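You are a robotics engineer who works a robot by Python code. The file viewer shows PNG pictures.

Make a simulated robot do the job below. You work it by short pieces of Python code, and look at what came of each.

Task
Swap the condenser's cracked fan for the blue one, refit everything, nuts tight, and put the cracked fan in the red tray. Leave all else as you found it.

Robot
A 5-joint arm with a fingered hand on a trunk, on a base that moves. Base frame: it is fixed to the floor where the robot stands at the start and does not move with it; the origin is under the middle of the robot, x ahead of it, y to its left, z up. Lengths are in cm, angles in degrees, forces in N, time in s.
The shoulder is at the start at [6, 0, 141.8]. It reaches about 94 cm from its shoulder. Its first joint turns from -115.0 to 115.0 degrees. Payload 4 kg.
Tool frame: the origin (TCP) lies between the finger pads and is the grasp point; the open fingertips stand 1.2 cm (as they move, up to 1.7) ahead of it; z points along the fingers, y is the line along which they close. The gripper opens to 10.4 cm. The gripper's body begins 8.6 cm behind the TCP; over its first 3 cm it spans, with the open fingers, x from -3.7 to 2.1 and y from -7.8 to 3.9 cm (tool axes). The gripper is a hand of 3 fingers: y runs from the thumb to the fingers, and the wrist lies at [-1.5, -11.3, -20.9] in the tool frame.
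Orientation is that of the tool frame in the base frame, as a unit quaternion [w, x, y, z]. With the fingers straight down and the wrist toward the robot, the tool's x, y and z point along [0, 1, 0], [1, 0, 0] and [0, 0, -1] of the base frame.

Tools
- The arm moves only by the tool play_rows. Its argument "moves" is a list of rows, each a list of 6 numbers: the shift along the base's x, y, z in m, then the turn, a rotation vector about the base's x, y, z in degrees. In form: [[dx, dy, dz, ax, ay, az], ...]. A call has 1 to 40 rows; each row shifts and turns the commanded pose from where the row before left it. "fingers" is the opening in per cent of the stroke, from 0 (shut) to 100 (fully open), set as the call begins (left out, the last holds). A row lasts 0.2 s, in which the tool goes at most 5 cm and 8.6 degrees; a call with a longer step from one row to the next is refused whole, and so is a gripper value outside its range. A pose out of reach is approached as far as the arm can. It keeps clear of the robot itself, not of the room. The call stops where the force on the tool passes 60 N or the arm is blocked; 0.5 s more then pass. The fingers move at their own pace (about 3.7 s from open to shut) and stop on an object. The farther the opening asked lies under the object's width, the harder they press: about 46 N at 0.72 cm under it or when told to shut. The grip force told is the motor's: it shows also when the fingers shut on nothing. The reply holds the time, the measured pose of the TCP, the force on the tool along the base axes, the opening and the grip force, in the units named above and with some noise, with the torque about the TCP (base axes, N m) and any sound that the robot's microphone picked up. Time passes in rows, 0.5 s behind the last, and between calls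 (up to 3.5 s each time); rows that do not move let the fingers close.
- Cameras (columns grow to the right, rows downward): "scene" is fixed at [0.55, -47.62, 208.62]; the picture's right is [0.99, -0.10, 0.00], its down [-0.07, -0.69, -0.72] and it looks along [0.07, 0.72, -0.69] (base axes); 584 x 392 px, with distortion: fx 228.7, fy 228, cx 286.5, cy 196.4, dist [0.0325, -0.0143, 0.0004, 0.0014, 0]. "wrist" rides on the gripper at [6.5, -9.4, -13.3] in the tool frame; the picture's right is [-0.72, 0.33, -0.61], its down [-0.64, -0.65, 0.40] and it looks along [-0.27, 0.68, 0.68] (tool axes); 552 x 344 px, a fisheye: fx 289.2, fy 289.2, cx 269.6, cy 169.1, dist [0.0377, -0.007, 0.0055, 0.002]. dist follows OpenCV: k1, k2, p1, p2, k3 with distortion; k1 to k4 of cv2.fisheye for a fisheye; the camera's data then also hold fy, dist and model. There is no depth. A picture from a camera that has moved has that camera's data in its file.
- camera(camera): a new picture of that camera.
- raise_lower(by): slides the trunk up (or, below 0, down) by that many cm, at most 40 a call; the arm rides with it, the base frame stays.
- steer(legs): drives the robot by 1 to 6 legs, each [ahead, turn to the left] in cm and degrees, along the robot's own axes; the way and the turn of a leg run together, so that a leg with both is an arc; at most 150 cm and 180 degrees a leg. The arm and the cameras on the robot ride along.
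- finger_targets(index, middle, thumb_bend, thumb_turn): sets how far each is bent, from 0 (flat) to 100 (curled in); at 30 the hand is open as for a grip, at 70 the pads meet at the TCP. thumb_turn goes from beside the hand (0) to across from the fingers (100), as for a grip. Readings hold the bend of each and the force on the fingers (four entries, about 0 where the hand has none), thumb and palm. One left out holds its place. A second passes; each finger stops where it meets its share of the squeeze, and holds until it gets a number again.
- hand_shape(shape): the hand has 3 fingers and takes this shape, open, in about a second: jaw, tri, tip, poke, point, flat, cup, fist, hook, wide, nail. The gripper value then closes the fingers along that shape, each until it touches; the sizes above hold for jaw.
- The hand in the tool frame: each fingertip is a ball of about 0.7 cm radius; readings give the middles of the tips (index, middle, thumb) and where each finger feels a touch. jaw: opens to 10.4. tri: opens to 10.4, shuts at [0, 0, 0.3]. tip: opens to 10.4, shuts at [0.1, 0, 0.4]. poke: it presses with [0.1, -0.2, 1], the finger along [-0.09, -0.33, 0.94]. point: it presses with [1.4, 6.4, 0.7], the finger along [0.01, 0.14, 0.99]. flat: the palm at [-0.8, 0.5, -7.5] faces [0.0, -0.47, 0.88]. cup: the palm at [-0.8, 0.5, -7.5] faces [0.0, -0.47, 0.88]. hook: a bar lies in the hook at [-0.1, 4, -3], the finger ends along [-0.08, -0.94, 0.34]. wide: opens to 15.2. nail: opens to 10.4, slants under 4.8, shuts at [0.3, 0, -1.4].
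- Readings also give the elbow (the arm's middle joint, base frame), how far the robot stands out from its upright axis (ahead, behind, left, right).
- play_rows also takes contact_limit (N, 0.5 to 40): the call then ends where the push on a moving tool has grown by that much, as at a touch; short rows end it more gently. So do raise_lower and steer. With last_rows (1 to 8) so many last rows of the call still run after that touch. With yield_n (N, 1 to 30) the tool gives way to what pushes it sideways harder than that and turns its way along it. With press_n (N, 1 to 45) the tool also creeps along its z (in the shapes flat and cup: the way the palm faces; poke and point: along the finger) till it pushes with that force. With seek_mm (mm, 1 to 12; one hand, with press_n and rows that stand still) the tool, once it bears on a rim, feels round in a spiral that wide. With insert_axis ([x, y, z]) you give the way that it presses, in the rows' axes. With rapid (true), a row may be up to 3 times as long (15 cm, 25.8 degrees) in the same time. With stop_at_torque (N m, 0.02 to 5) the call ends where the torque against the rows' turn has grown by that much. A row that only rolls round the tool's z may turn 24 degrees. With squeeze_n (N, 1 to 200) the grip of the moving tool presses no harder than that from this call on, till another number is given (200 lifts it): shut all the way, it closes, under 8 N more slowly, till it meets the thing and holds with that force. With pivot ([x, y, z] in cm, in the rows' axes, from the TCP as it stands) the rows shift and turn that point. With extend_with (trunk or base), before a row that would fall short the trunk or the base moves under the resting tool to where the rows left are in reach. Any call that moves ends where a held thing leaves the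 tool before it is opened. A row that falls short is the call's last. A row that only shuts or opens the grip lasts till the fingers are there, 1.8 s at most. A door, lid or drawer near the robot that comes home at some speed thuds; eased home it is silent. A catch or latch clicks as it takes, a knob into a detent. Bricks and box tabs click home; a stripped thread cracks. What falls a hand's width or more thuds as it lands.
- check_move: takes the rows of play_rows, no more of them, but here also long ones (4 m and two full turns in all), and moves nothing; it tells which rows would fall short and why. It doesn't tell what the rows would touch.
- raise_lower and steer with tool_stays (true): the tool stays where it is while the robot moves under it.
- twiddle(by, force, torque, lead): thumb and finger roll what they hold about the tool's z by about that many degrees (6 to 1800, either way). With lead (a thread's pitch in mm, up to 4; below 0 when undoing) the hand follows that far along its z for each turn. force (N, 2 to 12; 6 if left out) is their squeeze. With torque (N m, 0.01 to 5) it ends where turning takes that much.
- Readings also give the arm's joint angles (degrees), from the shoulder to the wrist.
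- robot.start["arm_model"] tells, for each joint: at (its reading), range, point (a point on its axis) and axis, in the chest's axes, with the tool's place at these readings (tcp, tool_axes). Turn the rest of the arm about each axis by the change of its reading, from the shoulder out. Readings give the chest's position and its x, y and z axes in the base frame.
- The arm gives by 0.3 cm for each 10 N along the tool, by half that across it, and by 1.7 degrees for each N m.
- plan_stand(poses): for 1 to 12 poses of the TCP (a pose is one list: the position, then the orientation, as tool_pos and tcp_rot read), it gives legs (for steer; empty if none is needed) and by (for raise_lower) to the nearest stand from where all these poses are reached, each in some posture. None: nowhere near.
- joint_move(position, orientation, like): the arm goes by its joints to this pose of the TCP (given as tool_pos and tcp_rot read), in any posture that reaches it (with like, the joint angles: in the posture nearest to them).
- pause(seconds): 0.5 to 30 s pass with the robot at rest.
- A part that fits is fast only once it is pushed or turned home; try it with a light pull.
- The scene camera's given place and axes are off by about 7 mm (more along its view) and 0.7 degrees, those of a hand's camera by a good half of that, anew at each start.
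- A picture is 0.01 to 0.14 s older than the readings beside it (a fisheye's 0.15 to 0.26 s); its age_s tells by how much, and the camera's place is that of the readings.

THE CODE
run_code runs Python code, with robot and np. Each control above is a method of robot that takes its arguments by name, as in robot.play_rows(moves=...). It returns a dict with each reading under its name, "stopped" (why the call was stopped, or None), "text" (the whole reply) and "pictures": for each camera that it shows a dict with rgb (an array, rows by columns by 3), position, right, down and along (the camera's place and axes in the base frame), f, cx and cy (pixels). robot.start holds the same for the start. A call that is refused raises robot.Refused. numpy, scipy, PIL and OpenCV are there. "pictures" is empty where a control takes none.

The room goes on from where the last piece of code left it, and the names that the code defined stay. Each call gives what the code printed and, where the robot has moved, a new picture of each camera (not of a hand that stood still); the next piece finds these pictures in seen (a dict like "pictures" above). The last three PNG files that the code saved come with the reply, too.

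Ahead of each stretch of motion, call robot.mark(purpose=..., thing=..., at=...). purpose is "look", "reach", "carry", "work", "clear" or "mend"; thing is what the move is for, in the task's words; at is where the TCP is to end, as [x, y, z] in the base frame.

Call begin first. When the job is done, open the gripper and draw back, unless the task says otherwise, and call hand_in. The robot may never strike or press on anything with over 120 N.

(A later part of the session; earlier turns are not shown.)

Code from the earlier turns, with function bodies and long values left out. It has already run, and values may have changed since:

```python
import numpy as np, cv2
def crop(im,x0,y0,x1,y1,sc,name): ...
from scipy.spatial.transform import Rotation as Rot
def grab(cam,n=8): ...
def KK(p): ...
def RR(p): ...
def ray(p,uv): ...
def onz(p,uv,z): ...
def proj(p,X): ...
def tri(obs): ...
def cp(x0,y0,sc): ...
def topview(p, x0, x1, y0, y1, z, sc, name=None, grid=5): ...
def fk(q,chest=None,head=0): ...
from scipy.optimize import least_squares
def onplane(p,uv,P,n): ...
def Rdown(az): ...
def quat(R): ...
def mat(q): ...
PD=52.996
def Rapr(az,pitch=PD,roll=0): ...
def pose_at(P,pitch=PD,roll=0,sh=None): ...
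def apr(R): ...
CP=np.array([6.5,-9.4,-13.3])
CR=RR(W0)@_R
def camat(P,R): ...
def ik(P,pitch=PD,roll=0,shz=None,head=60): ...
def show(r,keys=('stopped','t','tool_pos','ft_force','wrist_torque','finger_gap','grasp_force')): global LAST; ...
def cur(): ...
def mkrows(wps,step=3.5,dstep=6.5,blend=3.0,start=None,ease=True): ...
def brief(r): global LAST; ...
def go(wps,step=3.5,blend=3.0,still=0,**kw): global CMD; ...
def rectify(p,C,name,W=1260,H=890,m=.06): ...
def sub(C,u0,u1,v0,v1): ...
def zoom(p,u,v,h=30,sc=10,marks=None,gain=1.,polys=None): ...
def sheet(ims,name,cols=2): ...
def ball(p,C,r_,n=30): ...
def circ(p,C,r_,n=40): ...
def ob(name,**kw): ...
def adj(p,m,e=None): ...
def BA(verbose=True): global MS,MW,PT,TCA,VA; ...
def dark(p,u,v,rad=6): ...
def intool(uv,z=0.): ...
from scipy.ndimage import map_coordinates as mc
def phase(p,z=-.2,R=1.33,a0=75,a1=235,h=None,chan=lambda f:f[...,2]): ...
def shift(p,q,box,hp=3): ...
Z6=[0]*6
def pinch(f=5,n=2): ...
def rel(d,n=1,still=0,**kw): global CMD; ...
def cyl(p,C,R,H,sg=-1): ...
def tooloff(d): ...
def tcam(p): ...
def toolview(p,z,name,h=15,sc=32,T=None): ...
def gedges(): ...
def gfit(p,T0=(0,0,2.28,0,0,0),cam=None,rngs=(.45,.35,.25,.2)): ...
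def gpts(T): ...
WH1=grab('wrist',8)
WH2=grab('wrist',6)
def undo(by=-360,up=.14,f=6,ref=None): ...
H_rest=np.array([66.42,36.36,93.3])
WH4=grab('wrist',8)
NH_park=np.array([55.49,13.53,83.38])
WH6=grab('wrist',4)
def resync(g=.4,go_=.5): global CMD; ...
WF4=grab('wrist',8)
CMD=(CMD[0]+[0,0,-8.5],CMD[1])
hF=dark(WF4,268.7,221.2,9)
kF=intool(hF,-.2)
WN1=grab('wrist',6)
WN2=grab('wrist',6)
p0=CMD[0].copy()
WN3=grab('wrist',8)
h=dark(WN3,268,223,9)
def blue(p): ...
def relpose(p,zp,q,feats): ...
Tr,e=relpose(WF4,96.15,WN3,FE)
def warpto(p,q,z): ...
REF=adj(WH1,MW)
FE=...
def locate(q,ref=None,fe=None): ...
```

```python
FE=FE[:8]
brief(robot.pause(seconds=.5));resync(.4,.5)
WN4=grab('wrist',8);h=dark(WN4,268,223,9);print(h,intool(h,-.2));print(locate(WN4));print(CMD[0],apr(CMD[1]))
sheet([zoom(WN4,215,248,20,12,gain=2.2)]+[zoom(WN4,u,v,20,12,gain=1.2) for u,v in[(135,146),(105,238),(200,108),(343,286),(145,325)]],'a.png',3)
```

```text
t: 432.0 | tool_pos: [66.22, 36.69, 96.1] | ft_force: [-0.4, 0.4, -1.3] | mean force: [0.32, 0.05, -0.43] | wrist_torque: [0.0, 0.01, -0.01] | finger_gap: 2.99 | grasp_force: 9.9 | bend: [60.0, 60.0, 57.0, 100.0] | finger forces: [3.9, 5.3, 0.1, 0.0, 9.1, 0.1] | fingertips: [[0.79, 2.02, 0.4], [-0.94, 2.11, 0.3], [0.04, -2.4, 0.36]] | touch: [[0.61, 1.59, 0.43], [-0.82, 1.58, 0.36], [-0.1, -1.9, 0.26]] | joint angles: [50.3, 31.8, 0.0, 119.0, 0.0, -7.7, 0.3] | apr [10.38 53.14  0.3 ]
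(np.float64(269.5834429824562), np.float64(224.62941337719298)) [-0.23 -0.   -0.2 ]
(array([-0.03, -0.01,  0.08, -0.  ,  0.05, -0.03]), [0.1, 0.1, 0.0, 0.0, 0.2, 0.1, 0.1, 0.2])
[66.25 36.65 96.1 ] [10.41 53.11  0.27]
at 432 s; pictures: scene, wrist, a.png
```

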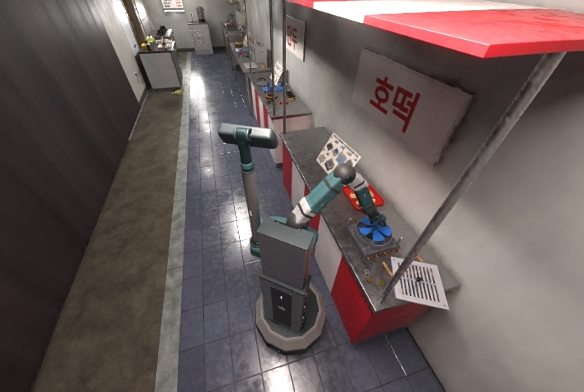

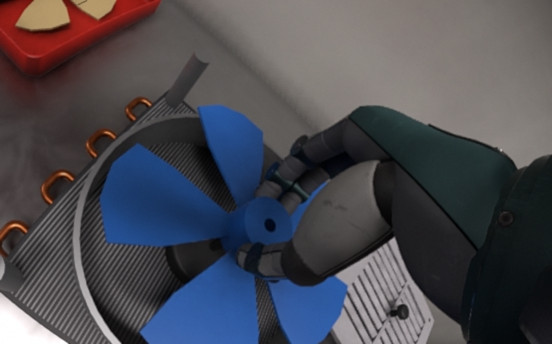

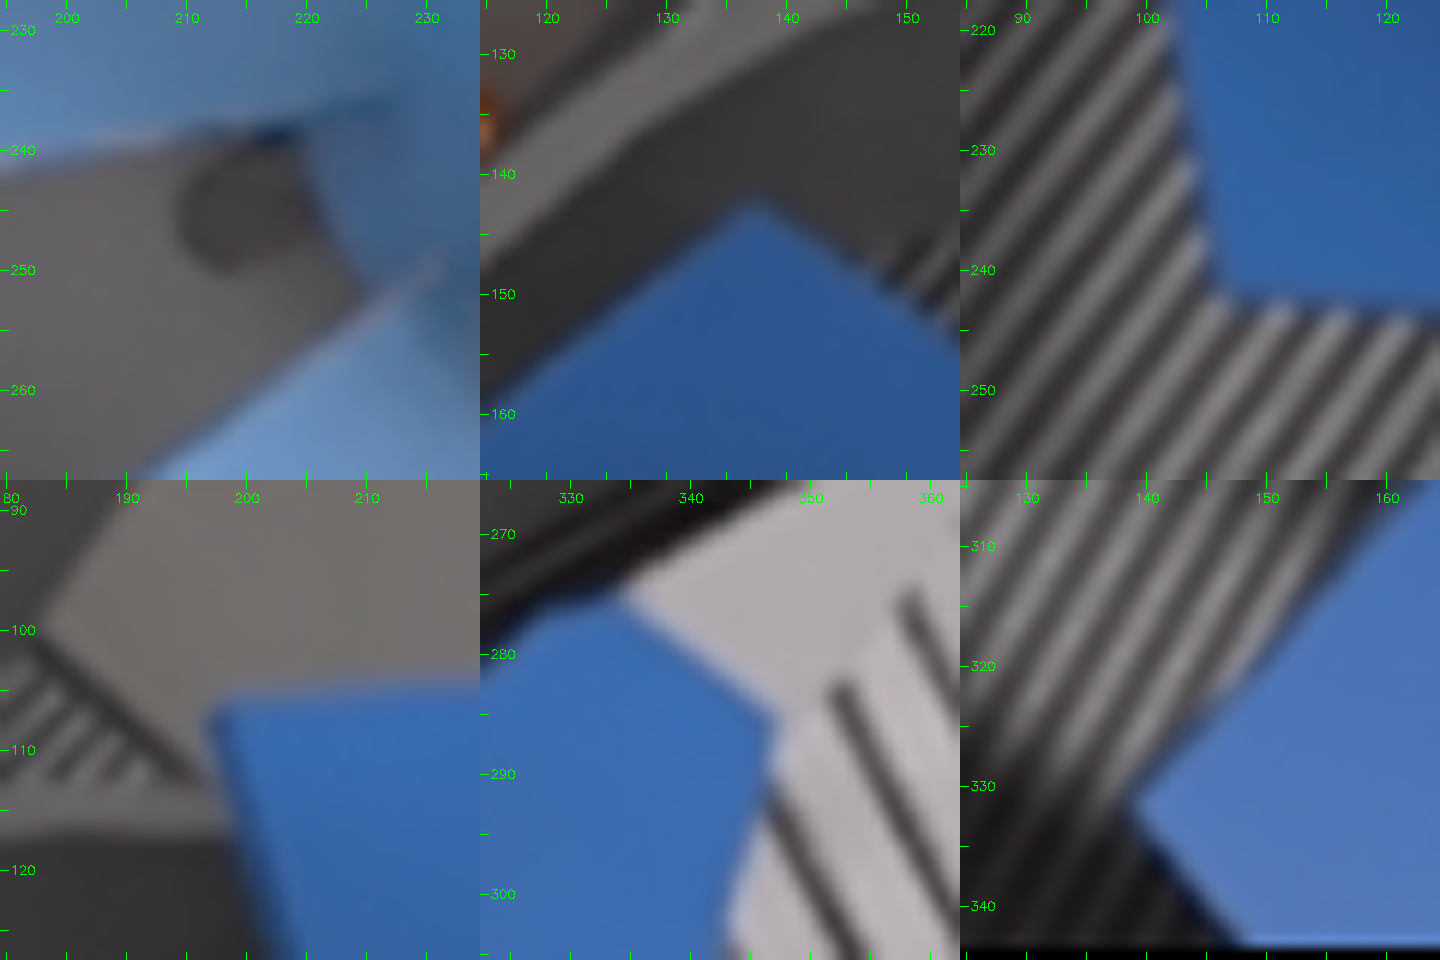

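```python
sb=intool((213.6,245.6),7.45);print('shaft foot',sb)
def corner(p,uv,dirs,L=14):
    """corner of the blue area from its two edges; dirs: picture directions of the edges"""
    f=p['rgb'].astype(float);g=(f[...,2]-f[...,0]);ls=[]
    for d in dirs:
        d=np.array(d,float);d/=np.linalg.norm(d);n=np.array([-d[1],d[0]]);pts=[]
        for t in np.arange(3,L):
            ss=np.linspace(-5,5,41);q=np.array(uv)+t*d+np.outer(ss,n);v=mc(g,[q[:,1],q[:,0]],order=1,mode='nearest');w_=np.abs(np.gradient(v))**2;pts.append((q*w_[:,None]).sum(0)/w_.sum())
        pts=np.array(pts);m=pts.mean(0);e=np.linalg.svd(pts-m)[2][1];ls.append(np.r_[e,e@m])
    ls=np.array(ls);return np.linalg.solve(ls[:,:2],ls[:,2])
CS=[((137.5,142),[(-1,.78),(1,.7)]),((105.7,242.5),[(-.17,-1),(1,.05)]),((196.5,106.3),[(1,-.07),(.35,1)]),((347.3,285),[(-1,-.7),(-.25,1)]),((138.3,331.5),[(1,-1.1),(.85,1)])]
U4=np.array([corner(WN4,*c_) for c_ in CS]+[dark(WN4,269,224,9)]);print(U4.tolist())
def fanpts(T,R=9.35,span=42.2,lo=2.72,hi=1.32):
    A=np.radians([0,-span,72-span,144+72-span+0,-72]);Z=[hi,lo,lo,lo,hi]
    A[3]=np.radians(216-span);A[4]=np.radians(-72)
    P=np.c_[R*np.cos(A),R*np.sin(A),Z];return Rot.from_rotvec([T[3],T[4],0],degrees=True).apply(Rot.from_euler('z',T[5],degrees=True).apply(np.r_[P,[[0,0,0]]]))+T[:3]
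for u in U4[:5]:
    print([ (lambda X:(round(np.hypot(X[0]+.23,X[1]),2),round(np.degrees(np.arctan2(X[1],X[0]+.23)),1)))(intool(u,z)) for z in(1.1,2.5)])
```

```text
shaft foot [-0.21  0.31  7.45]
[[137.41030425342757, 142.44800262145014], [106.08199611850155, 242.24755932846205], [196.62698041796887, 106.0693468153855], [347.6963639084928, 285.5081154491873], [138.26294704464473, 331.45631927533907], [269.5834429824562, 224.62941337719298]]
[(np.float64(9.14), np.float64(-4.1)), (np.float64(9.35), np.float64(1.3))]
[(np.float64(9.31), np.float64(-41.9)), (np.float64(9.11), np.float64(-40.3))]
[(np.float64(9.38), np.float64(30.1)), (np.float64(10.24), np.float64(36.4))]
[(np.float64(9.37), np.float64(174.2)), (np.float64(11.04), np.float64(169.7))]
[(np.float64(9.52), np.float64(-69.7)), (np.float64(9.34), np.float64(-71.4))]
at 432 s; pictures: none, as the robot has not moved
```

```python
w=adj(WN4,MW);Rt=RR(WN4).T@CR;Pt=WN4['position']-Rt@CP;print(Pt,Pt+Rt@np.array([-.23,0,2.6]))
tgt=CMD[0]+[.25,.02,0]
r=go([[tgt[0],tgt[1],95.8],[tgt[0],tgt[1],91.1]],step=.25,blend=.1,contact_limit=2.5)
WN5=grab('wrist',6)
sheet([zoom(WN5,255,226,45,8,gain=1.3)],'a.png',1)
```

```text
[66.23 36.59 96.17] [66.26 36.37 93.57]
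t: 437.2 | tool_pos: [66.54, 36.51, 91.27] | ft_force: [-0.3, 1.1, 0.7] | wrist_torque: [0.0, 0.02, 0.03] | finger_gap: 2.98 | grasp_force: 10.0 | bend: [60.0, 60.0, 57.0, 100.0] | finger forces: [4.1, 5.5, 0.1, 0.0, 9.3, 0.0] | fingertips: [[0.79, 2.02, 0.4], [-0.9, 2.11, 0.39], [0.04, -2.4, 0.36]] | touch: [[0.54, 1.56, 0.42], [-0.8, 1.56, 0.34], [-0.01, -1.8, 0.31]] | joint angles: [50.4, 39.4, 0.0, 117.3, 0.0, -13.8, -0.1] | joints allow a turn about the tool's z of: [0.0, 0.0] | stopped in row 22: the force on the tool changed by as much as was asked; the commanded pose now lies on the row's line, as far along as the tool got | apr [10.44 52.92 -0.14]
at 437 s; pictures: scene, wrist, a.png
```

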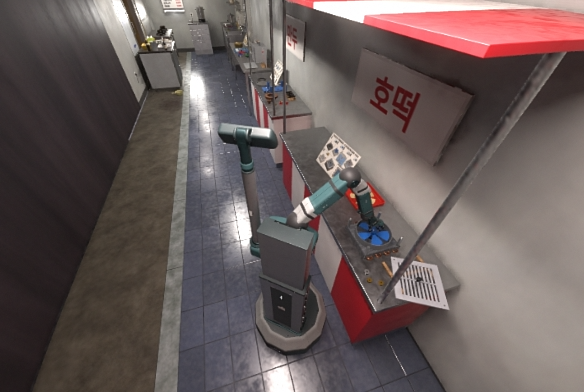

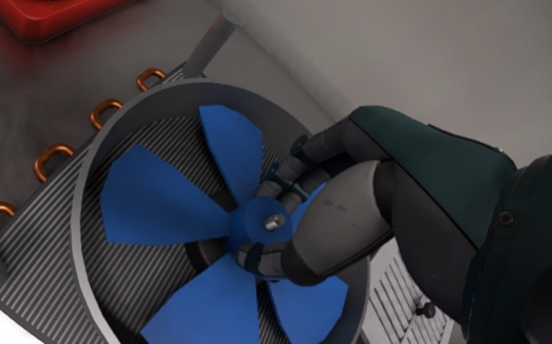

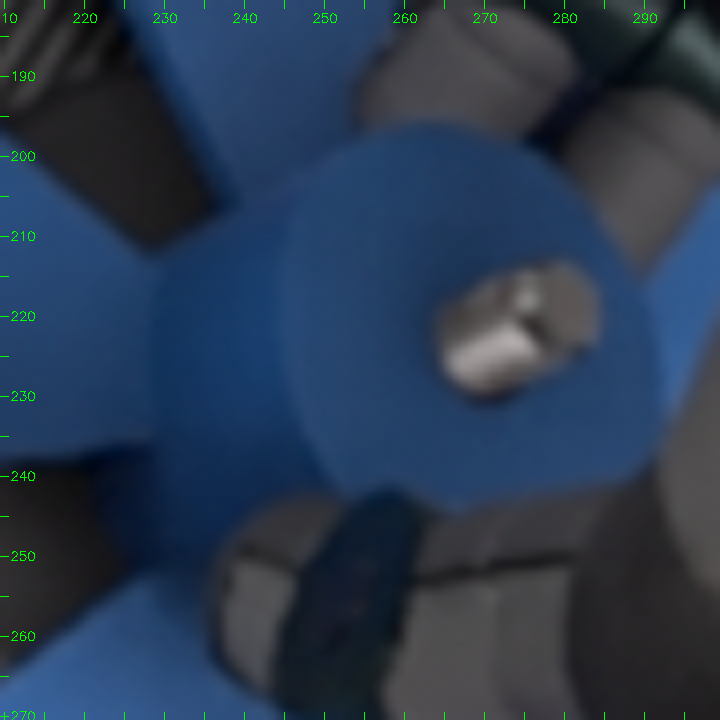

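```python
robot.mark(purpose='clear',thing='blue fan',at=[66.5,36.5,97])
brief(robot.play_rows(moves=[Z6],fingers=52));resync()
WN6=grab('wrist',6);WN6['cmd']=CMD
robot.mark(purpose='reach',thing='hub nut',at=NH_park.tolist())
p0=CMD[0]
go([[p0[0],p0[1],99.5],[56.3,15.5,99.5],[55.5,13.55,94],[55.5,13.55,90]],step=4.5,blend=4);resync(.4,.5)
brief(robot.hand_shape(shape='tip'));resync(.4,.5)
go([[55.49,13.57,83.4]],step=.8,fingers=40,still=1);resync(.3)
Wa=grab('wrist',4);print(dark(Wa,265,222,8),dark(WH6,265,222,8))
```

```text
t: 438.4 | tool_pos: [66.55, 36.5, 91.24] | ft_force: [-0.2, -0.1, 0.1] | mean force: [-0.47, 0.17, 0.55] | wrist_torque: [-0.02, -0.01, -0.01] | finger_gap: 5.32 | grasp_force: 0.1 | bend: [49.0, 49.0, 50.0, 100.0] | finger forces: [0.0, 0.1, 0.0, 0.0, 0.0, 0.0] | fingertips: [[0.92, 3.42, 0.43], [-0.91, 3.44, 0.41], [-0.04, -3.47, 0.29]] | joint angles: [50.4, 39.4, 0.0, 117.3, 0.0, -13.9, -0.1] | joints allow a turn about the tool's z of: [0.0, 0.0] | apr [10.44 52.92 -0.14]
t: 440.8 | tool_pos: [55.39, 13.7, 89.88] | ft_force: [-0.2, 0.3, -0.6] | wrist_torque: [-0.05, 0.0, 0.01] | finger_gap: 5.35 | grasp_force: 0.1 | bend: [49.0, 49.0, 49.0, 100.0] | finger forces: [0.1, 0.0, 0.0, 0.1, 0.0, 0.1] | fingertips: [[0.92, 3.42, 0.43], [-0.91, 3.44, 0.41], [-0.04, -3.47, 0.29]] | joint angles: [78.9, 34.2, 0.0, 136.9, 0.0, -28.2, -0.1] | joints allow a turn about the tool's z of: [0.0, 0.0] | apr [-18.34  52.97  -0.26]
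  err [-0.11  0.15 -0.12]
t: 441.7 | tool_pos: [55.39, 13.68, 89.91] | ft_force: [-0.7, -0.3, 0.5] | wrist_torque: [-0.02, -0.03, 0.0] | finger_gap: 10.01 | grasp_force: 0.1 | bend: [32.0, 91.0, 30.0, 98.0] | finger forces: [0.0, 0.1, 0.0, 0.0, 0.0, 0.1] | fingertips: [[-0.04, 5.59, 0.33], [-0.89, -0.28, -4.37], [0.0, -5.9, 0.21]] | joint angles: [78.9, 34.2, 0.0, 136.9, 0.0, -28.2, -0.1] | apr [-18.34  52.97  -0.26]
t: 444.0 | tool_pos: [55.57, 13.61, 83.46] | ft_force: [-0.4, 0.4, -0.2] | wrist_torque: [-0.03, 0.01, 0.04] | finger_gap: 4.19 | grasp_force: 0.1 | bend: [53.0, 93.0, 54.0, 100.0] | finger forces: [0.1, 0.1, 0.1, 0.1, 0.0, 0.0] | fingertips: [[-0.07, 2.78, 0.38], [-1.0, -0.35, -4.7], [-0.01, -2.93, 0.32]] | joint angles: [78.9, 47.0, 0.0, 132.4, 0.0, -36.5, -0.1] | joints allow a turn about the tool's z of: [0.0, 0.0] | apr [-18.34  52.97  -0.26]
  err [0.08 0.04 0.06]
(np.float64(264.50953094205755), np.float64(225.10658257784786)) (np.float64(266.1158989598811), np.float64(222.77396795658635))
at 444 s; pictures: scene, wrist
```

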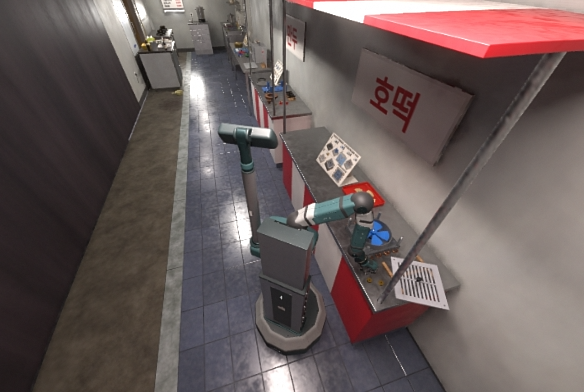

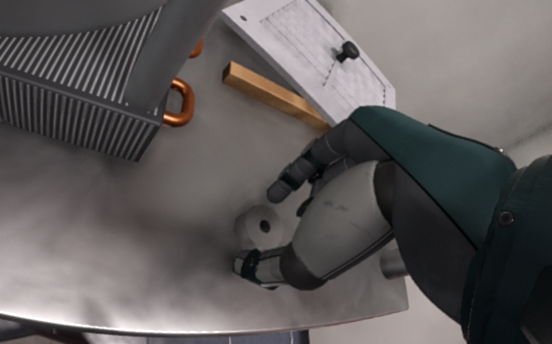

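```python
r=rel([-.08,-.03,-.07],1,3,fingers=0,squeeze_n=5);resync(.3)
WJ0=grab('wrist',6);print(dark(WJ0,265,222,8))
robot.mark(purpose='carry',thing='hub nut',at=H_rest.tolist())
print('shaft from last view',onz(adj(WN6,MW),(280.3,218.3),92.5),locate(WN6))
p0=CMD[0]
go([[p0[0],p0[1],98.5],[66.42,36.33,98.5],[66.42,36.33,95.6]],step=4,blend=3,still=3);resync(.5,.6)
WJ1=grab('wrist',8);print(locate(WJ1))
sheet([zoom(p,250,226,40,7,gain=1.4) for p in(WJ0,WJ1,WH4,WN6)],'a.png',2)
```

```text
t: 445.3 | tool_pos: [55.46, 13.52, 83.42] | ft_force: [0.0, -0.5, -0.5] | mean force: [-0.11, -0.05, 0.08] | wrist_torque: [-0.03, 0.02, 0.01] | finger_gap: 2.51 | grasp_force: 4.7 | bend: [61.0, 94.0, 60.0, 100.0] | finger forces: [3.5, 0.1, 0.0, 0.1, 3.6, 0.0] | fingertips: [[-0.03, 1.76, 0.38], [-0.96, -0.37, -4.87], [0.02, -2.08, 0.3]] | touch: [[0.1, 1.32, 0.4], -, [-0.1, -1.53, 0.35]] | joint angles: [79.0, 47.0, 0.0, 132.5, 0.0, -36.6, -0.3] | joints allow a turn about the tool's z of: [0.0, 0.0] | apr [-18.43  52.97  -0.26]
(np.float64(264.9650468216084), np.float64(222.44040135291405))
shaft from last view [66.58 36.54 92.5 ] (array([-0.01,  0.1 , -0.13,  0.38, -0.3 , -0.04]), [0.2, 0.2, 0.1, 0.9, 0.5, 0.0, 1.6])
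t: 448.4 | tool_pos: [66.5, 36.23, 95.58] | ft_force: [-1.1, -0.5, -1.0] | mean force: [0.04, 0.03, -0.98] | wrist_torque: [0.01, 0.04, 0.01] | finger_gap: 2.23 | grasp_force: 4.9 | bend: [61.0, 100.0, 61.0, 100.0] | finger forces: [4.3, 0.0, 0.0, 0.1, 4.3, 0.0] | fingertips: [[-0.03, 1.76, 0.38], [-0.93, -0.3, -5.72], [0.01, -1.95, 0.34]] | touch: [[0.1, 1.25, 0.45], -, [-0.15, -1.56, 0.3]] | joint angles: [50.7, 32.9, 0.0, 118.4, 0.0, -8.0, 0.1] | joints allow a turn about the tool's z of: [0.0, 0.0] | apr [ 9.95 53.32  0.05]
  err [ 0.08 -0.1  -0.02]
(array([-0.06,  0.04, -0.04,  0.03,  0.1 , -0.05]), [0.1, 0.2, 0.1, 0.1, 0.1, 0.1, 0.0, 0.1])
at 448 s; pictures: scene, wrist, a.png
```

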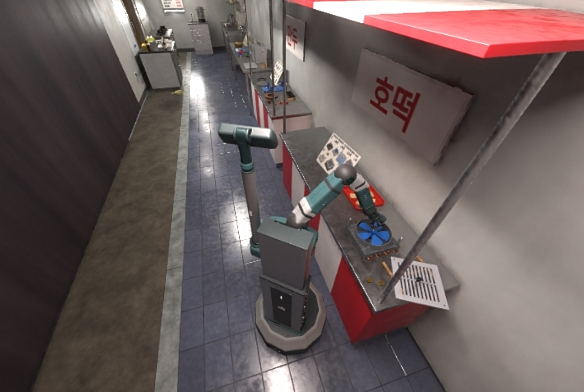

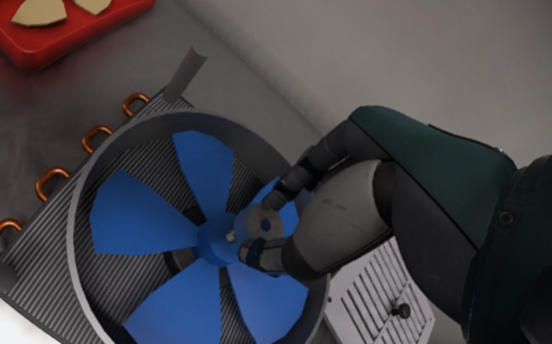

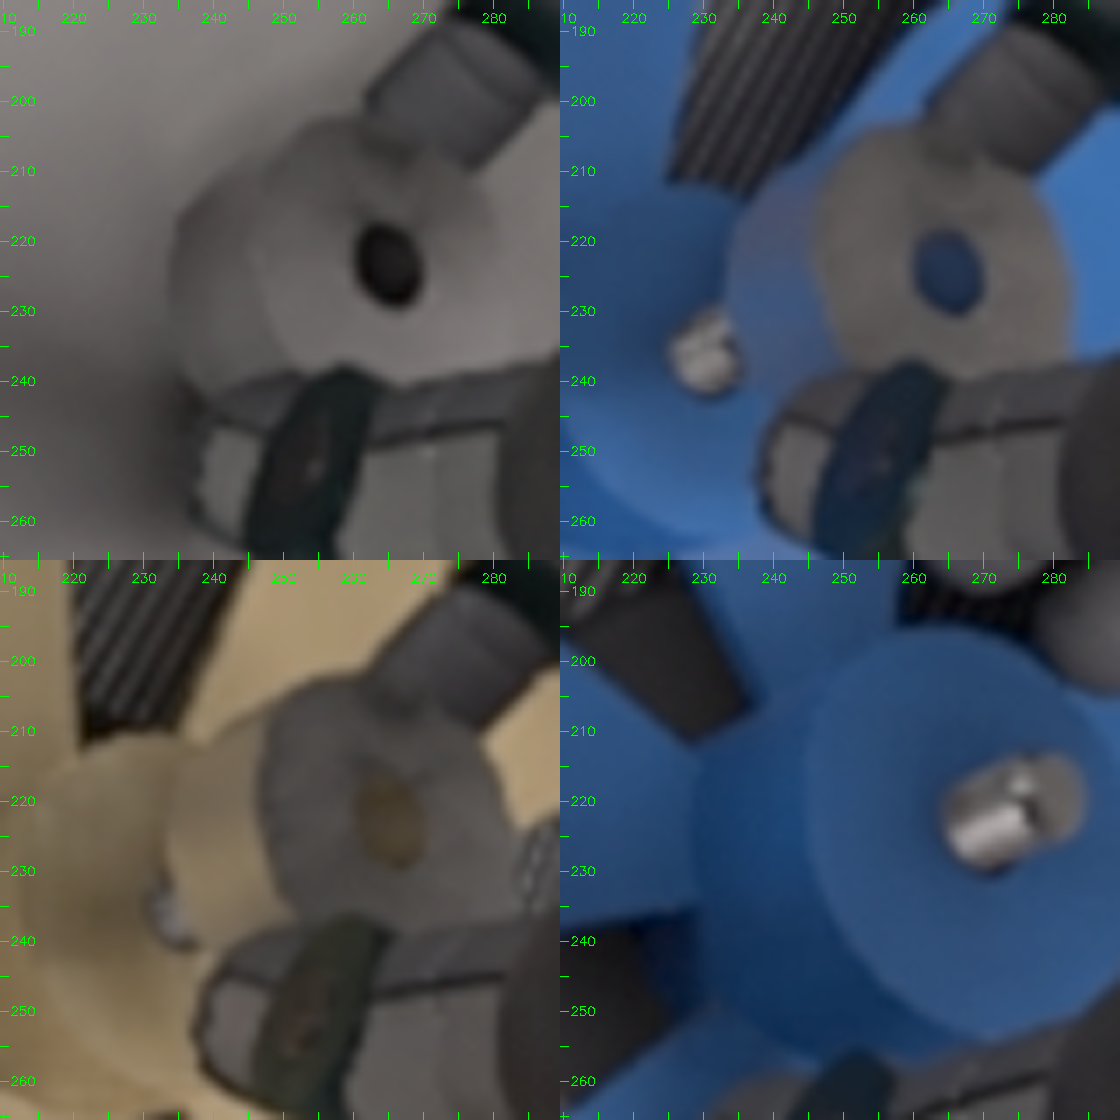

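```python
ks=intool((229.8,236.8),4.08);kn=intool((264.9,224.3),0.0);print(ks,kn,'old',intool((235,235.6),3.5),intool((265,223.3),0))
tgt=CMD[0]+tooloff(ks-kn);print(tgt)
r=go([[tgt[0],tgt[1],94.5],[tgt[0],tgt[1],93.0]],step=.25,blend=.2,contact_limit=2)
WJ2=grab('wrist',6);print(dark(WJ2,265,223,8))
sheet([zoom(p,255,226,40,7,gain=1.4) for p in(WJ1,WJ2)],'a.png',2)
```

```text
[0.13 0.03 4.08] [-0.03 -0.06  0.  ] old [0.04 0.04 3.5 ] [-0.01  0.    0.  ]
[66.51 36.45 91.51]
t: 451.3 | tool_pos: [66.49, 36.51, 93.51] | ft_force: [-0.9, -0.2, 0.9] | wrist_torque: [-0.01, 0.0, 0.02] | finger_gap: 2.32 | grasp_force: 5.1 | bend: [61.0, 100.0, 60.0, 100.0] | finger forces: [4.3, 0.0, 0.0, 0.0, 4.7, 0.0] | fingertips: [[-0.03, 1.76, 0.38], [-0.93, -0.3, -5.72], [0.01, -1.95, 0.34]] | touch: [[0.09, 1.27, 0.36], -, [-0.04, -1.51, 0.32]] | joint angles: [50.5, 36.1, 0.0, 118.1, 0.0, -11.5, 0.2] | joints allow a turn about the tool's z of: [0.0, 0.0] | stopped in row 12: the force on the tool changed by as much as was asked; the commanded pose now lies on the row's line, as far along as the tool got | apr [10.16 52.66  0.22]
(np.float64(264.9855164601443), np.float64(223.58071712594787))
at 451 s; pictures: scene, wrist, a.png
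```

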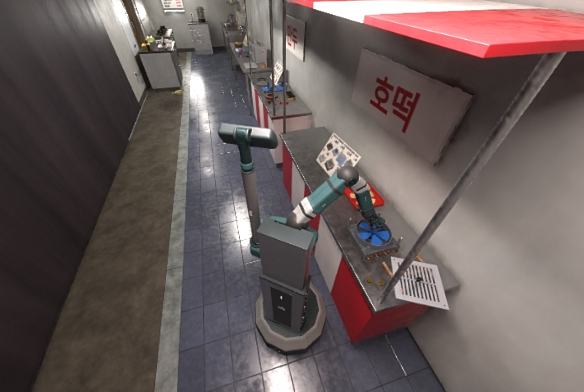

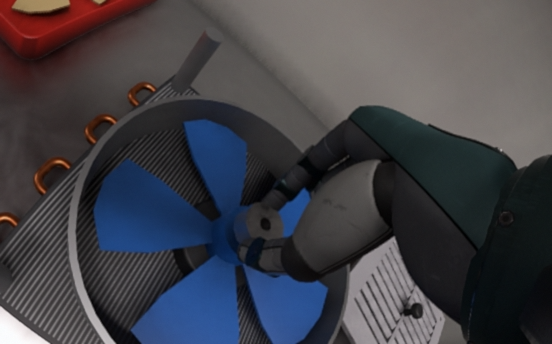

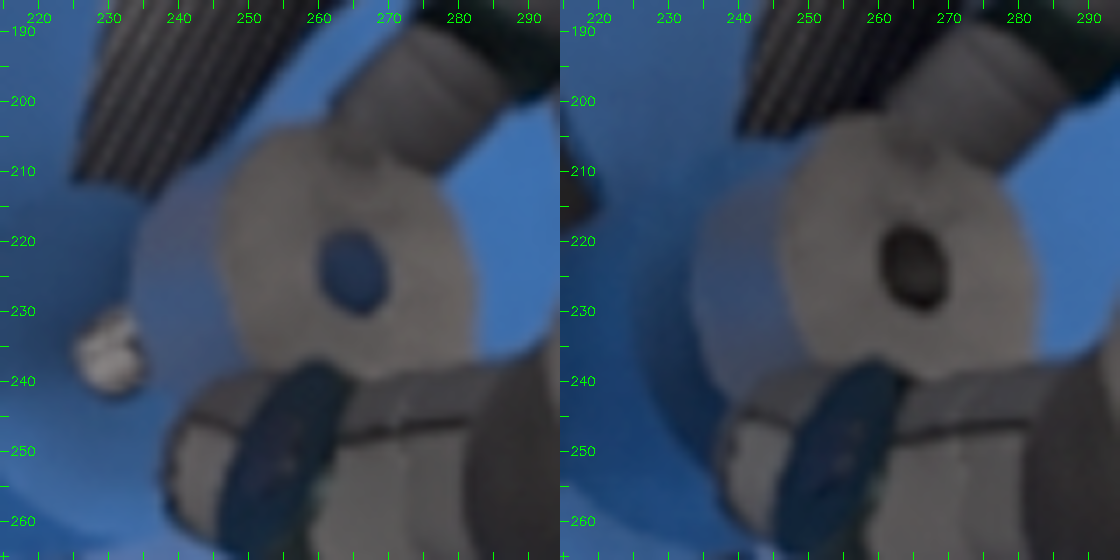

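```python
robot.mark(purpose='work',thing='hub nut',at=[66.5,36.5,92.8])
BX=[(130,80,170,115),(35,150,75,195),(256,213,275,232)]
def doup(by=360,f=6,ref=None,**kw):
    Wa=grab('wrist',3)
    r=robot.twiddle(by=by,force=f,**kw);brief(r)
    Wb=grab('wrist',4);print(np.round(dark(Wb,264,223,8),2),[shift(Wa,Wb,bx) for bx in BX])
    if ref is not None: print('  from ref',[shift(ref,Wb,bx) for bx in BX])
    sheet([zoom(p,258,226,40,7,gain=1.4) for p in(Wa,Wb)],'a.png',2)
    return r,Wb
r,Wb=doup(180,5,ref=WJ2)
```

```text
t: 464.0 | tool_pos: [66.49, 36.52, 93.48] | ft_force: [-0.2, -0.6, 0.6] | wrist_torque: [0.0, 0.0, -0.02] | finger_gap: 2.9 | grasp_force: 0.0 | bend: [59.0, 94.0, 63.0, 100.0] | finger forces: [0.0, 0.0, 0.0, 0.0, 0.0, 0.0] | fingertips: [[0.93, 2.15, 0.46], [-0.95, -0.29, -4.87], [-0.89, -2.29, 0.28]] | joint angles: [50.5, 36.2, 0.0, 118.1, 0.0, -11.5, 0.2] | fingers rolled: 182.0 | strokes: 6 | apr [10.32 52.66  0.22]
[264.79 224.1 ] [array([ 0.26, -0.11]), array([ 0.16, -0.05]), array([-0.25,  0.19])]
  from ref [array([ 0.26, -0.11]), array([ 0.16, -0.05]), array([-0.24,  0.2 ])]
at 464 s; pictures: scene, wrist, a.png
```

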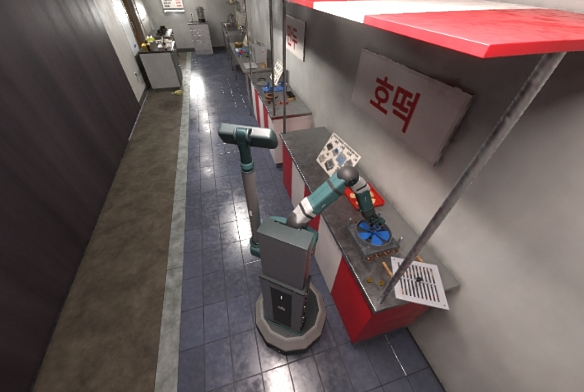

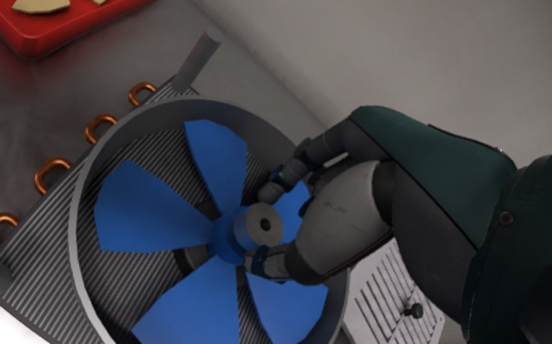

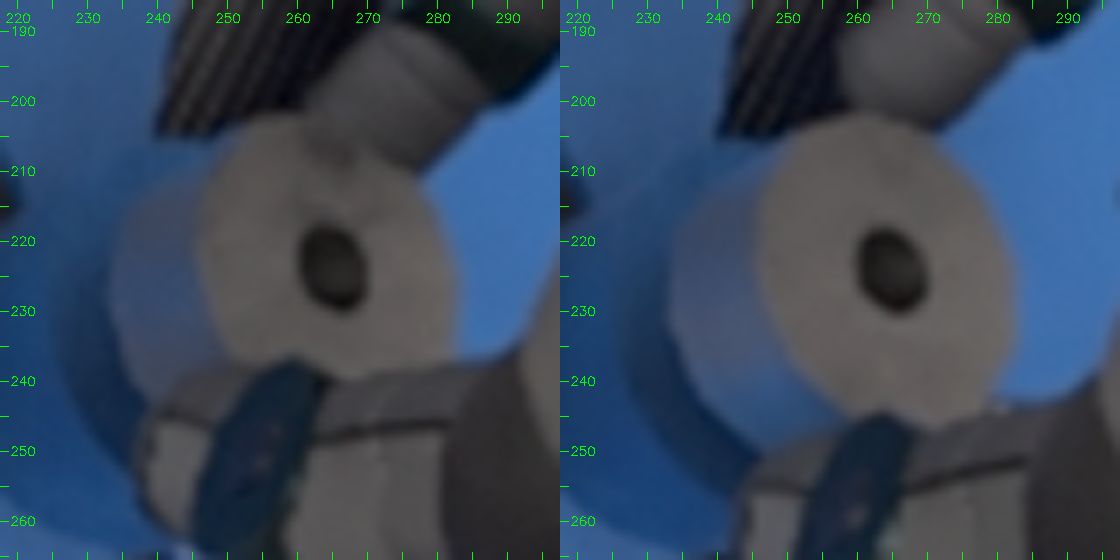

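```python
resync();rel([0,0,-.35],1,1)
r,Wb=doup(360,6,ref=WJ2)
```

```text
t: 464.6 | tool_pos: [66.39, 36.49, 92.94] | ft_force: [0.1, -0.8, 0.1] | wrist_torque: [0.0, 0.02, 0.01] | finger_gap: 3.18 | grasp_force: 0.0 | bend: [56.0, 93.0, 58.0, 100.0] | finger forces: [0.0, 0.0, 0.0, 0.0, 0.0, 0.0] | fingertips: [[-0.06, 2.42, 0.45], [-0.95, -0.36, -4.68], [0.06, -2.49, 0.35]] | joint angles: [50.5, 36.5, 0.0, 118.2, 0.0, -12.0, 0.2] | joints allow a turn about the tool's z of: [0.0, 0.0] | apr [10.32 52.66  0.22]
t: 487.1 | tool_pos: [66.44, 36.53, 92.94] | ft_force: [0.3, 0.4, 0.4] | mean force: [0.48, -0.04, 0.07] | wrist_torque: [-0.01, 0.0, 0.03] | finger_gap: 2.98 | grasp_force: 0.1 | bend: [58.0, 94.0, 63.0, 100.0] | finger forces: [0.0, 0.0, 0.0, 0.0, 0.0, 0.1] | fingertips: [[0.86, 2.22, 0.4], [-0.94, -0.28, -4.92], [-0.87, -2.31, 0.38]] | joint angles: [50.4, 36.6, 0.0, 118.1, 0.0, -11.9, 0.2] | fingers rolled: 358.0 | strokes: 10 | apr [10.32 52.66  0.22]
[267.16 223.4 ] [array([ 0.34, -0.02]), array([-0.09,  0.38]), array([-0.02,  1.37])]
  from ref [array([ 1.8, -1.8]), array([ 0.98, -1.56]), array([ 2.12, -0.43])]
at 487 s; pictures: scene, wrist, a.png
```

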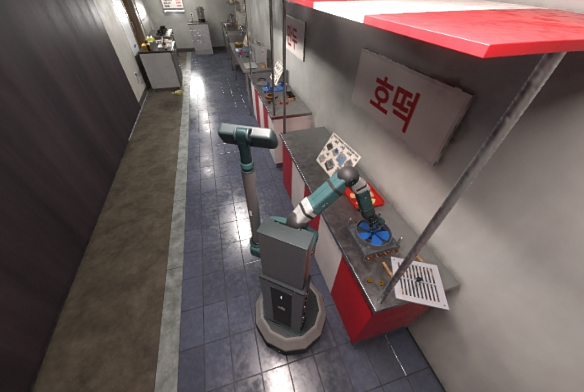

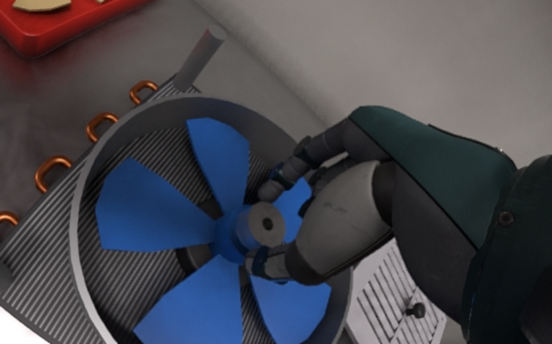

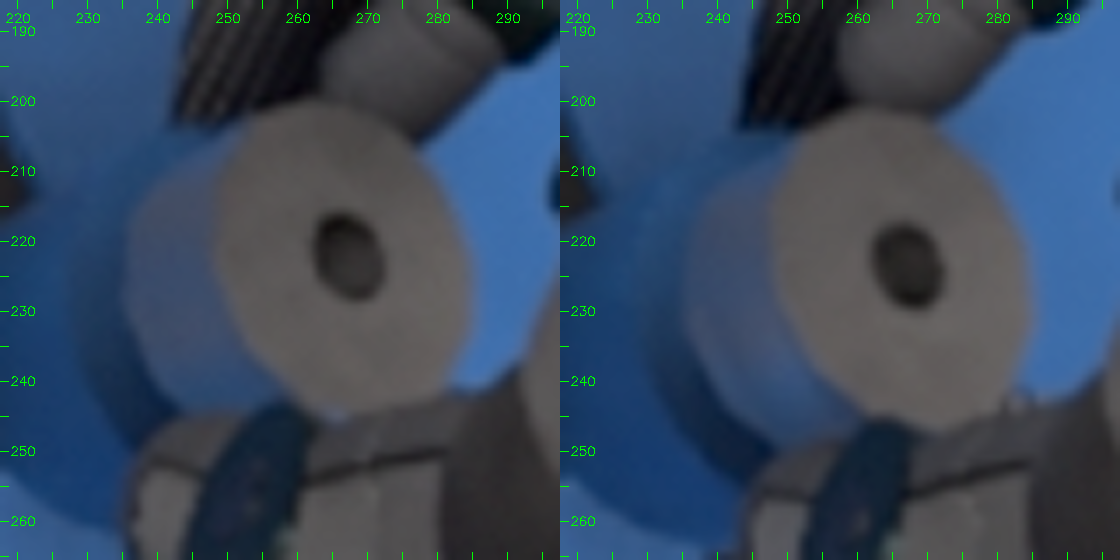

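```python
BX=[(130,80,170,115),(222,212,235,245),(256,213,275,232)]
WJ3=Wb
r,Wb=doup(400,6,ref=WJ3)
```

```text
t: 511.6 | tool_pos: [66.44, 36.54, 92.94] | ft_force: [0.2, 0.0, -0.6] | mean force: [-0.75, -0.45, 0.01] | wrist_torque: [-0.03, 0.01, -0.01] | finger_gap: 2.84 | grasp_force: 0.0 | bend: [58.0, 94.0, 63.0, 100.0] | finger forces: [0.0, 0.0, 0.1, 0.0, 0.1, 0.1] | fingertips: [[0.54, 2.11, 0.42], [-0.83, -0.39, -4.8], [-0.62, -2.24, 0.45]] | joint angles: [50.4, 36.6, 0.0, 118.1, 0.0, -11.9, 0.2] | fingers rolled: 398.0 | strokes: 11 | apr [10.32 52.66  0.22]
[265.66 224.28] [array([0.01, 0.09]), array([-0.1 ,  0.14]), array([-1.49,  0.9 ])]
  from ref [array([0.01, 0.09]), array([-0.09,  0.1 ]), array([-1.48,  0.89])]
at 512 s; pictures: scene, wrist, a.png
```

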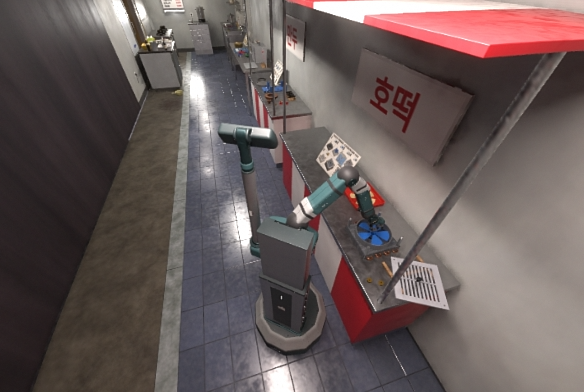

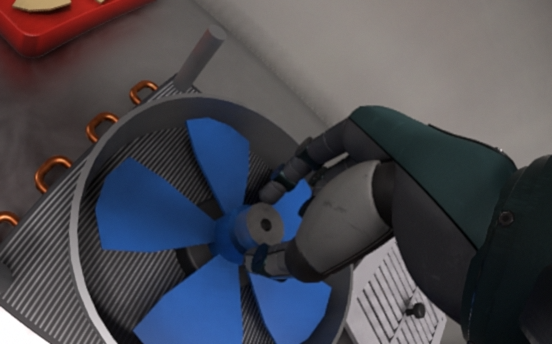

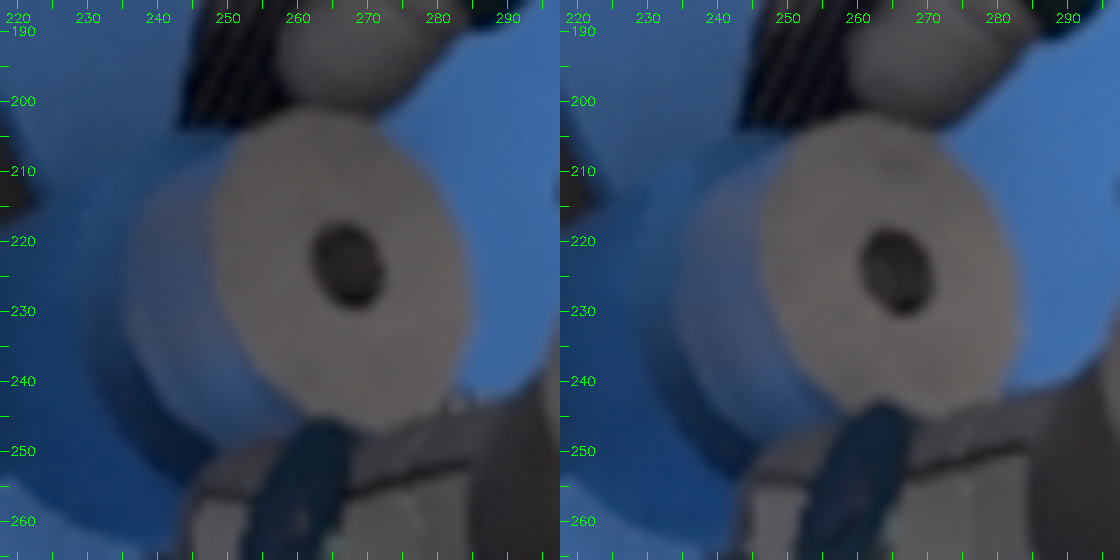

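```python
rel(tooloff([-.07,-.1,.25]),1,1)
r,Wb=doup(430,8,ref=WJ3,torque=.1)
```

```text
t: 512.3 | tool_pos: [66.35, 36.37, 92.69] | ft_force: [-0.9, 0.3, 0.2] | wrist_torque: [-0.04, -0.01, 0.04] | finger_gap: 3.36 | grasp_force: 0.1 | bend: [57.0, 93.0, 57.0, 100.0] | finger forces: [0.0, 0.0, 0.0, 0.0, 0.0, 0.0] | fingertips: [[-0.04, 2.3, 0.34], [-0.78, -0.51, -4.75], [0.05, -2.48, 0.29]] | joint angles: [50.5, 36.9, 0.0, 118.2, 0.0, -12.4, 0.2] | joints allow a turn about the tool's z of: [0.0, 0.0] | apr [10.16 52.66  0.22]
t: 568.1 | tool_pos: [65.5, 36.27, 92.81] | ft_force: [1.7, -0.9, 1.0] | wrist_torque: [-0.01, 0.03, -0.04] | finger_gap: 4.23 | grasp_force: 0.0 | bend: [52.0, 93.0, 52.0, 100.0] | finger forces: [1.3, 0.1, 0.0, 0.2, 0.0, 0.0] | fingertips: [[0.07, 3.0, 0.54], [-0.88, -0.42, -4.78], [0.02, -2.96, 0.24]] | touch: [[0.03, 2.4, 0.45], -, -] | joint angles: [50.3, 36.0, 0.0, 119.9, 0.0, -13.1, -2.2] | fingers rolled: 415.0 | strokes: 11 | stopped: it turns too hard, or the strokes slip, at about 0.06 N m | apr [10.34 52.88 -2.31]
[269.69 210.75] [array([ 6.61, -6.55]), array([ 2.26, -9.42]), array([  3.12, -11.39])]
  from ref [array([ 7.28, -8.91]), array([-0.16,  4.04]), array([  3.12, -13.9 ])]
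at 568 s; pictures: scene, wrist, a.png
```

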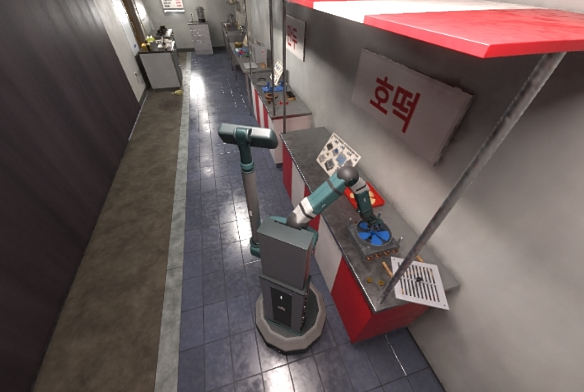

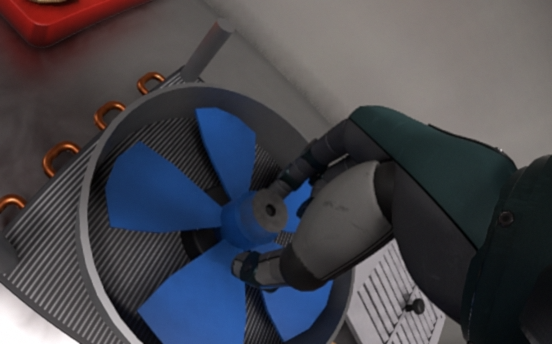

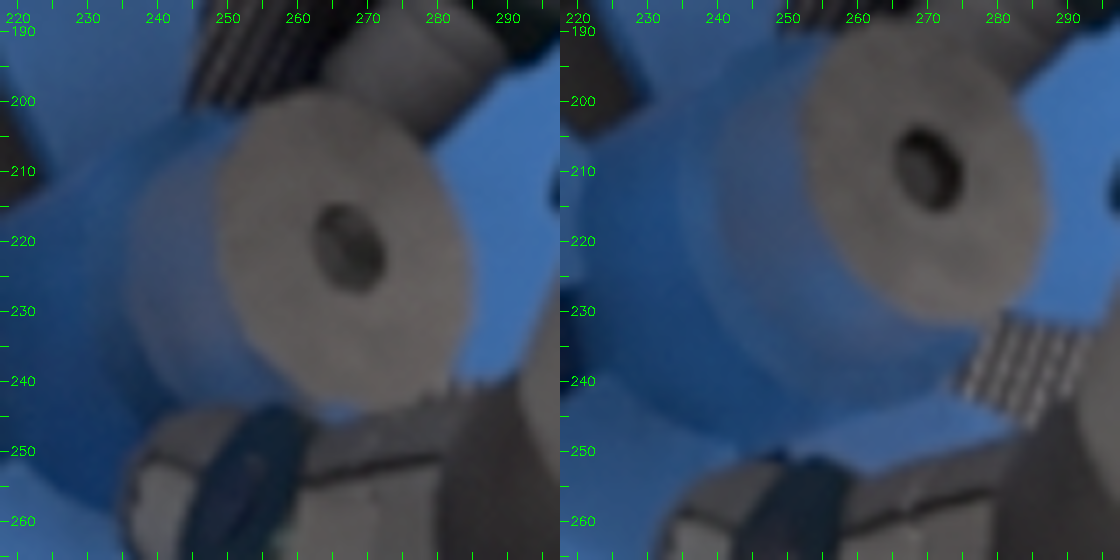

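```python
WJ4=grab('wrist',10);print(locate(WJ4));w=adj(WJ4,MW)
hh=(270.3,209.7)
print(onz(w,hh,92.8),onz(adj(WH1,MW),(243.7,231.9),92.8))
C=onz(w,hh,92.8);w2=adj(WH2,MW);C2=onz(w2,(265.5,221.4),92.8)
sheet([zoom(w,262,214,36,8,gain=1.6,polys=cyl(w,C,1.45,1.3)+[circ(w,C-[0,0,1.3],1.83)]),zoom(w2,258,225,36,8,gain=1.4,polys=cyl(w2,C2,1.45,1.3)+[circ(w2,C2-[0,0,1.3],1.83)]),zoom(w,262,214,36,8,gain=1.6),zoom(w2,258,225,36,8,gain=1.4)],'a.png',2)
```

```text
(array([-0.04,  0.21, -0.08, -0.61, -0.63,  1.31]), [0.4, 0.4, 0.2, 0.3, 0.7, 0.1, 0.2, 0.7])
[66.65 36.62 92.8 ] [66.6  36.42 92.8 ]
at 568 s; pictures: a.png
```

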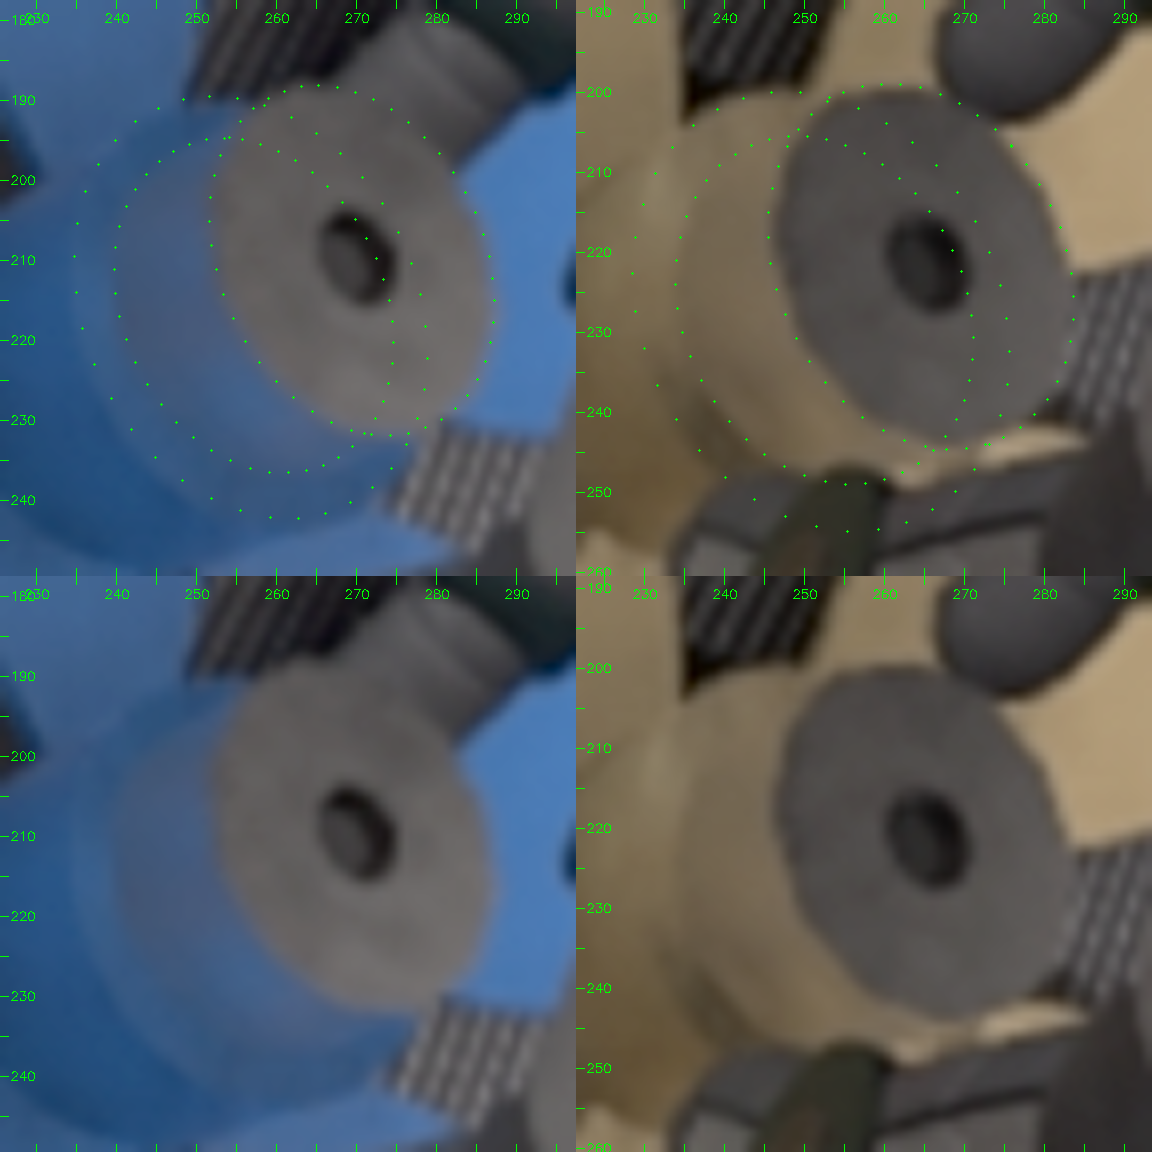

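```python
CMD=None;resync()
go([[66.45,36.55,92.8]],step=.5,still=3);resync(.6,.8)
WJ5=grab('wrist',8);h=dark(WJ5,266,222,9);print(h,intool(h,0),locate(WJ5))
def pit(ro): return np.degrees(np.arctan(np.tan(np.radians(PD))*np.cos(np.radians(ro))))
def twist(ro1,piv,n,still=3,**kw):
    """turn the pinch line about the vertical through piv (tool frame); positive roll = clockwise from above"""
    global CMD
    P,R=CMD;C=P+R@piv;ro0=apr(R)[2];rows=[]
    for ro in np.linspace(ro0,ro1,n+1)[1:]:
        Pn=P
        for _ in range(3): Rn,_a=pose_at(Pn,pit(ro),ro);Pn=C-Rn@piv
        rows.append(list((Pn-P)/100)+list(Rot.from_matrix(Rn@R.T).as_rotvec(degrees=True)));P,R=Pn,Rn
    r=robot.play_rows(moves=rows+[Z6]*still,**kw);brief(r);CMD=(P,R) if r['stopped'] is None else None
    return r
sheet([zoom(WJ5,258,225,36,8,gain=1.6,marks=[h])],'a.png',1)
```

```text
t: 569.1 | tool_pos: [66.38, 36.7, 92.78] | ft_force: [0.3, 0.6, 0.0] | mean force: [0.07, 0.36, -0.11] | wrist_torque: [-0.01, -0.02, -0.01] | finger_gap: 4.53 | grasp_force: 0.0 | bend: [52.0, 93.0, 52.0, 100.0] | finger forces: [0.1, 0.0, 0.1, 0.1, 0.0, 0.1] | fingertips: [[-0.04, 2.87, 0.39], [-0.88, -0.42, -4.78], [0.02, -2.96, 0.24]] | joint angles: [50.3, 37.0, 0.0, 117.7, 0.0, -11.7, -0.1] | joints allow a turn about the tool's z of: [0.0, 0.0] | apr [10.3  53.08 -0.12]
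  err [-0.07  0.15 -0.02]
(np.float64(268.22925106594073), np.float64(224.7335561671017)) [-0.25  0.07  0.  ] (array([-0.12,  0.04,  0.09,  0.22, -0.18, -0.17]), [0.2, 0.5, 0.1, 0.1, 0.4, 0.3, 0.2, 0.9])
at 569 s; pictures: scene, wrist, a.png
```

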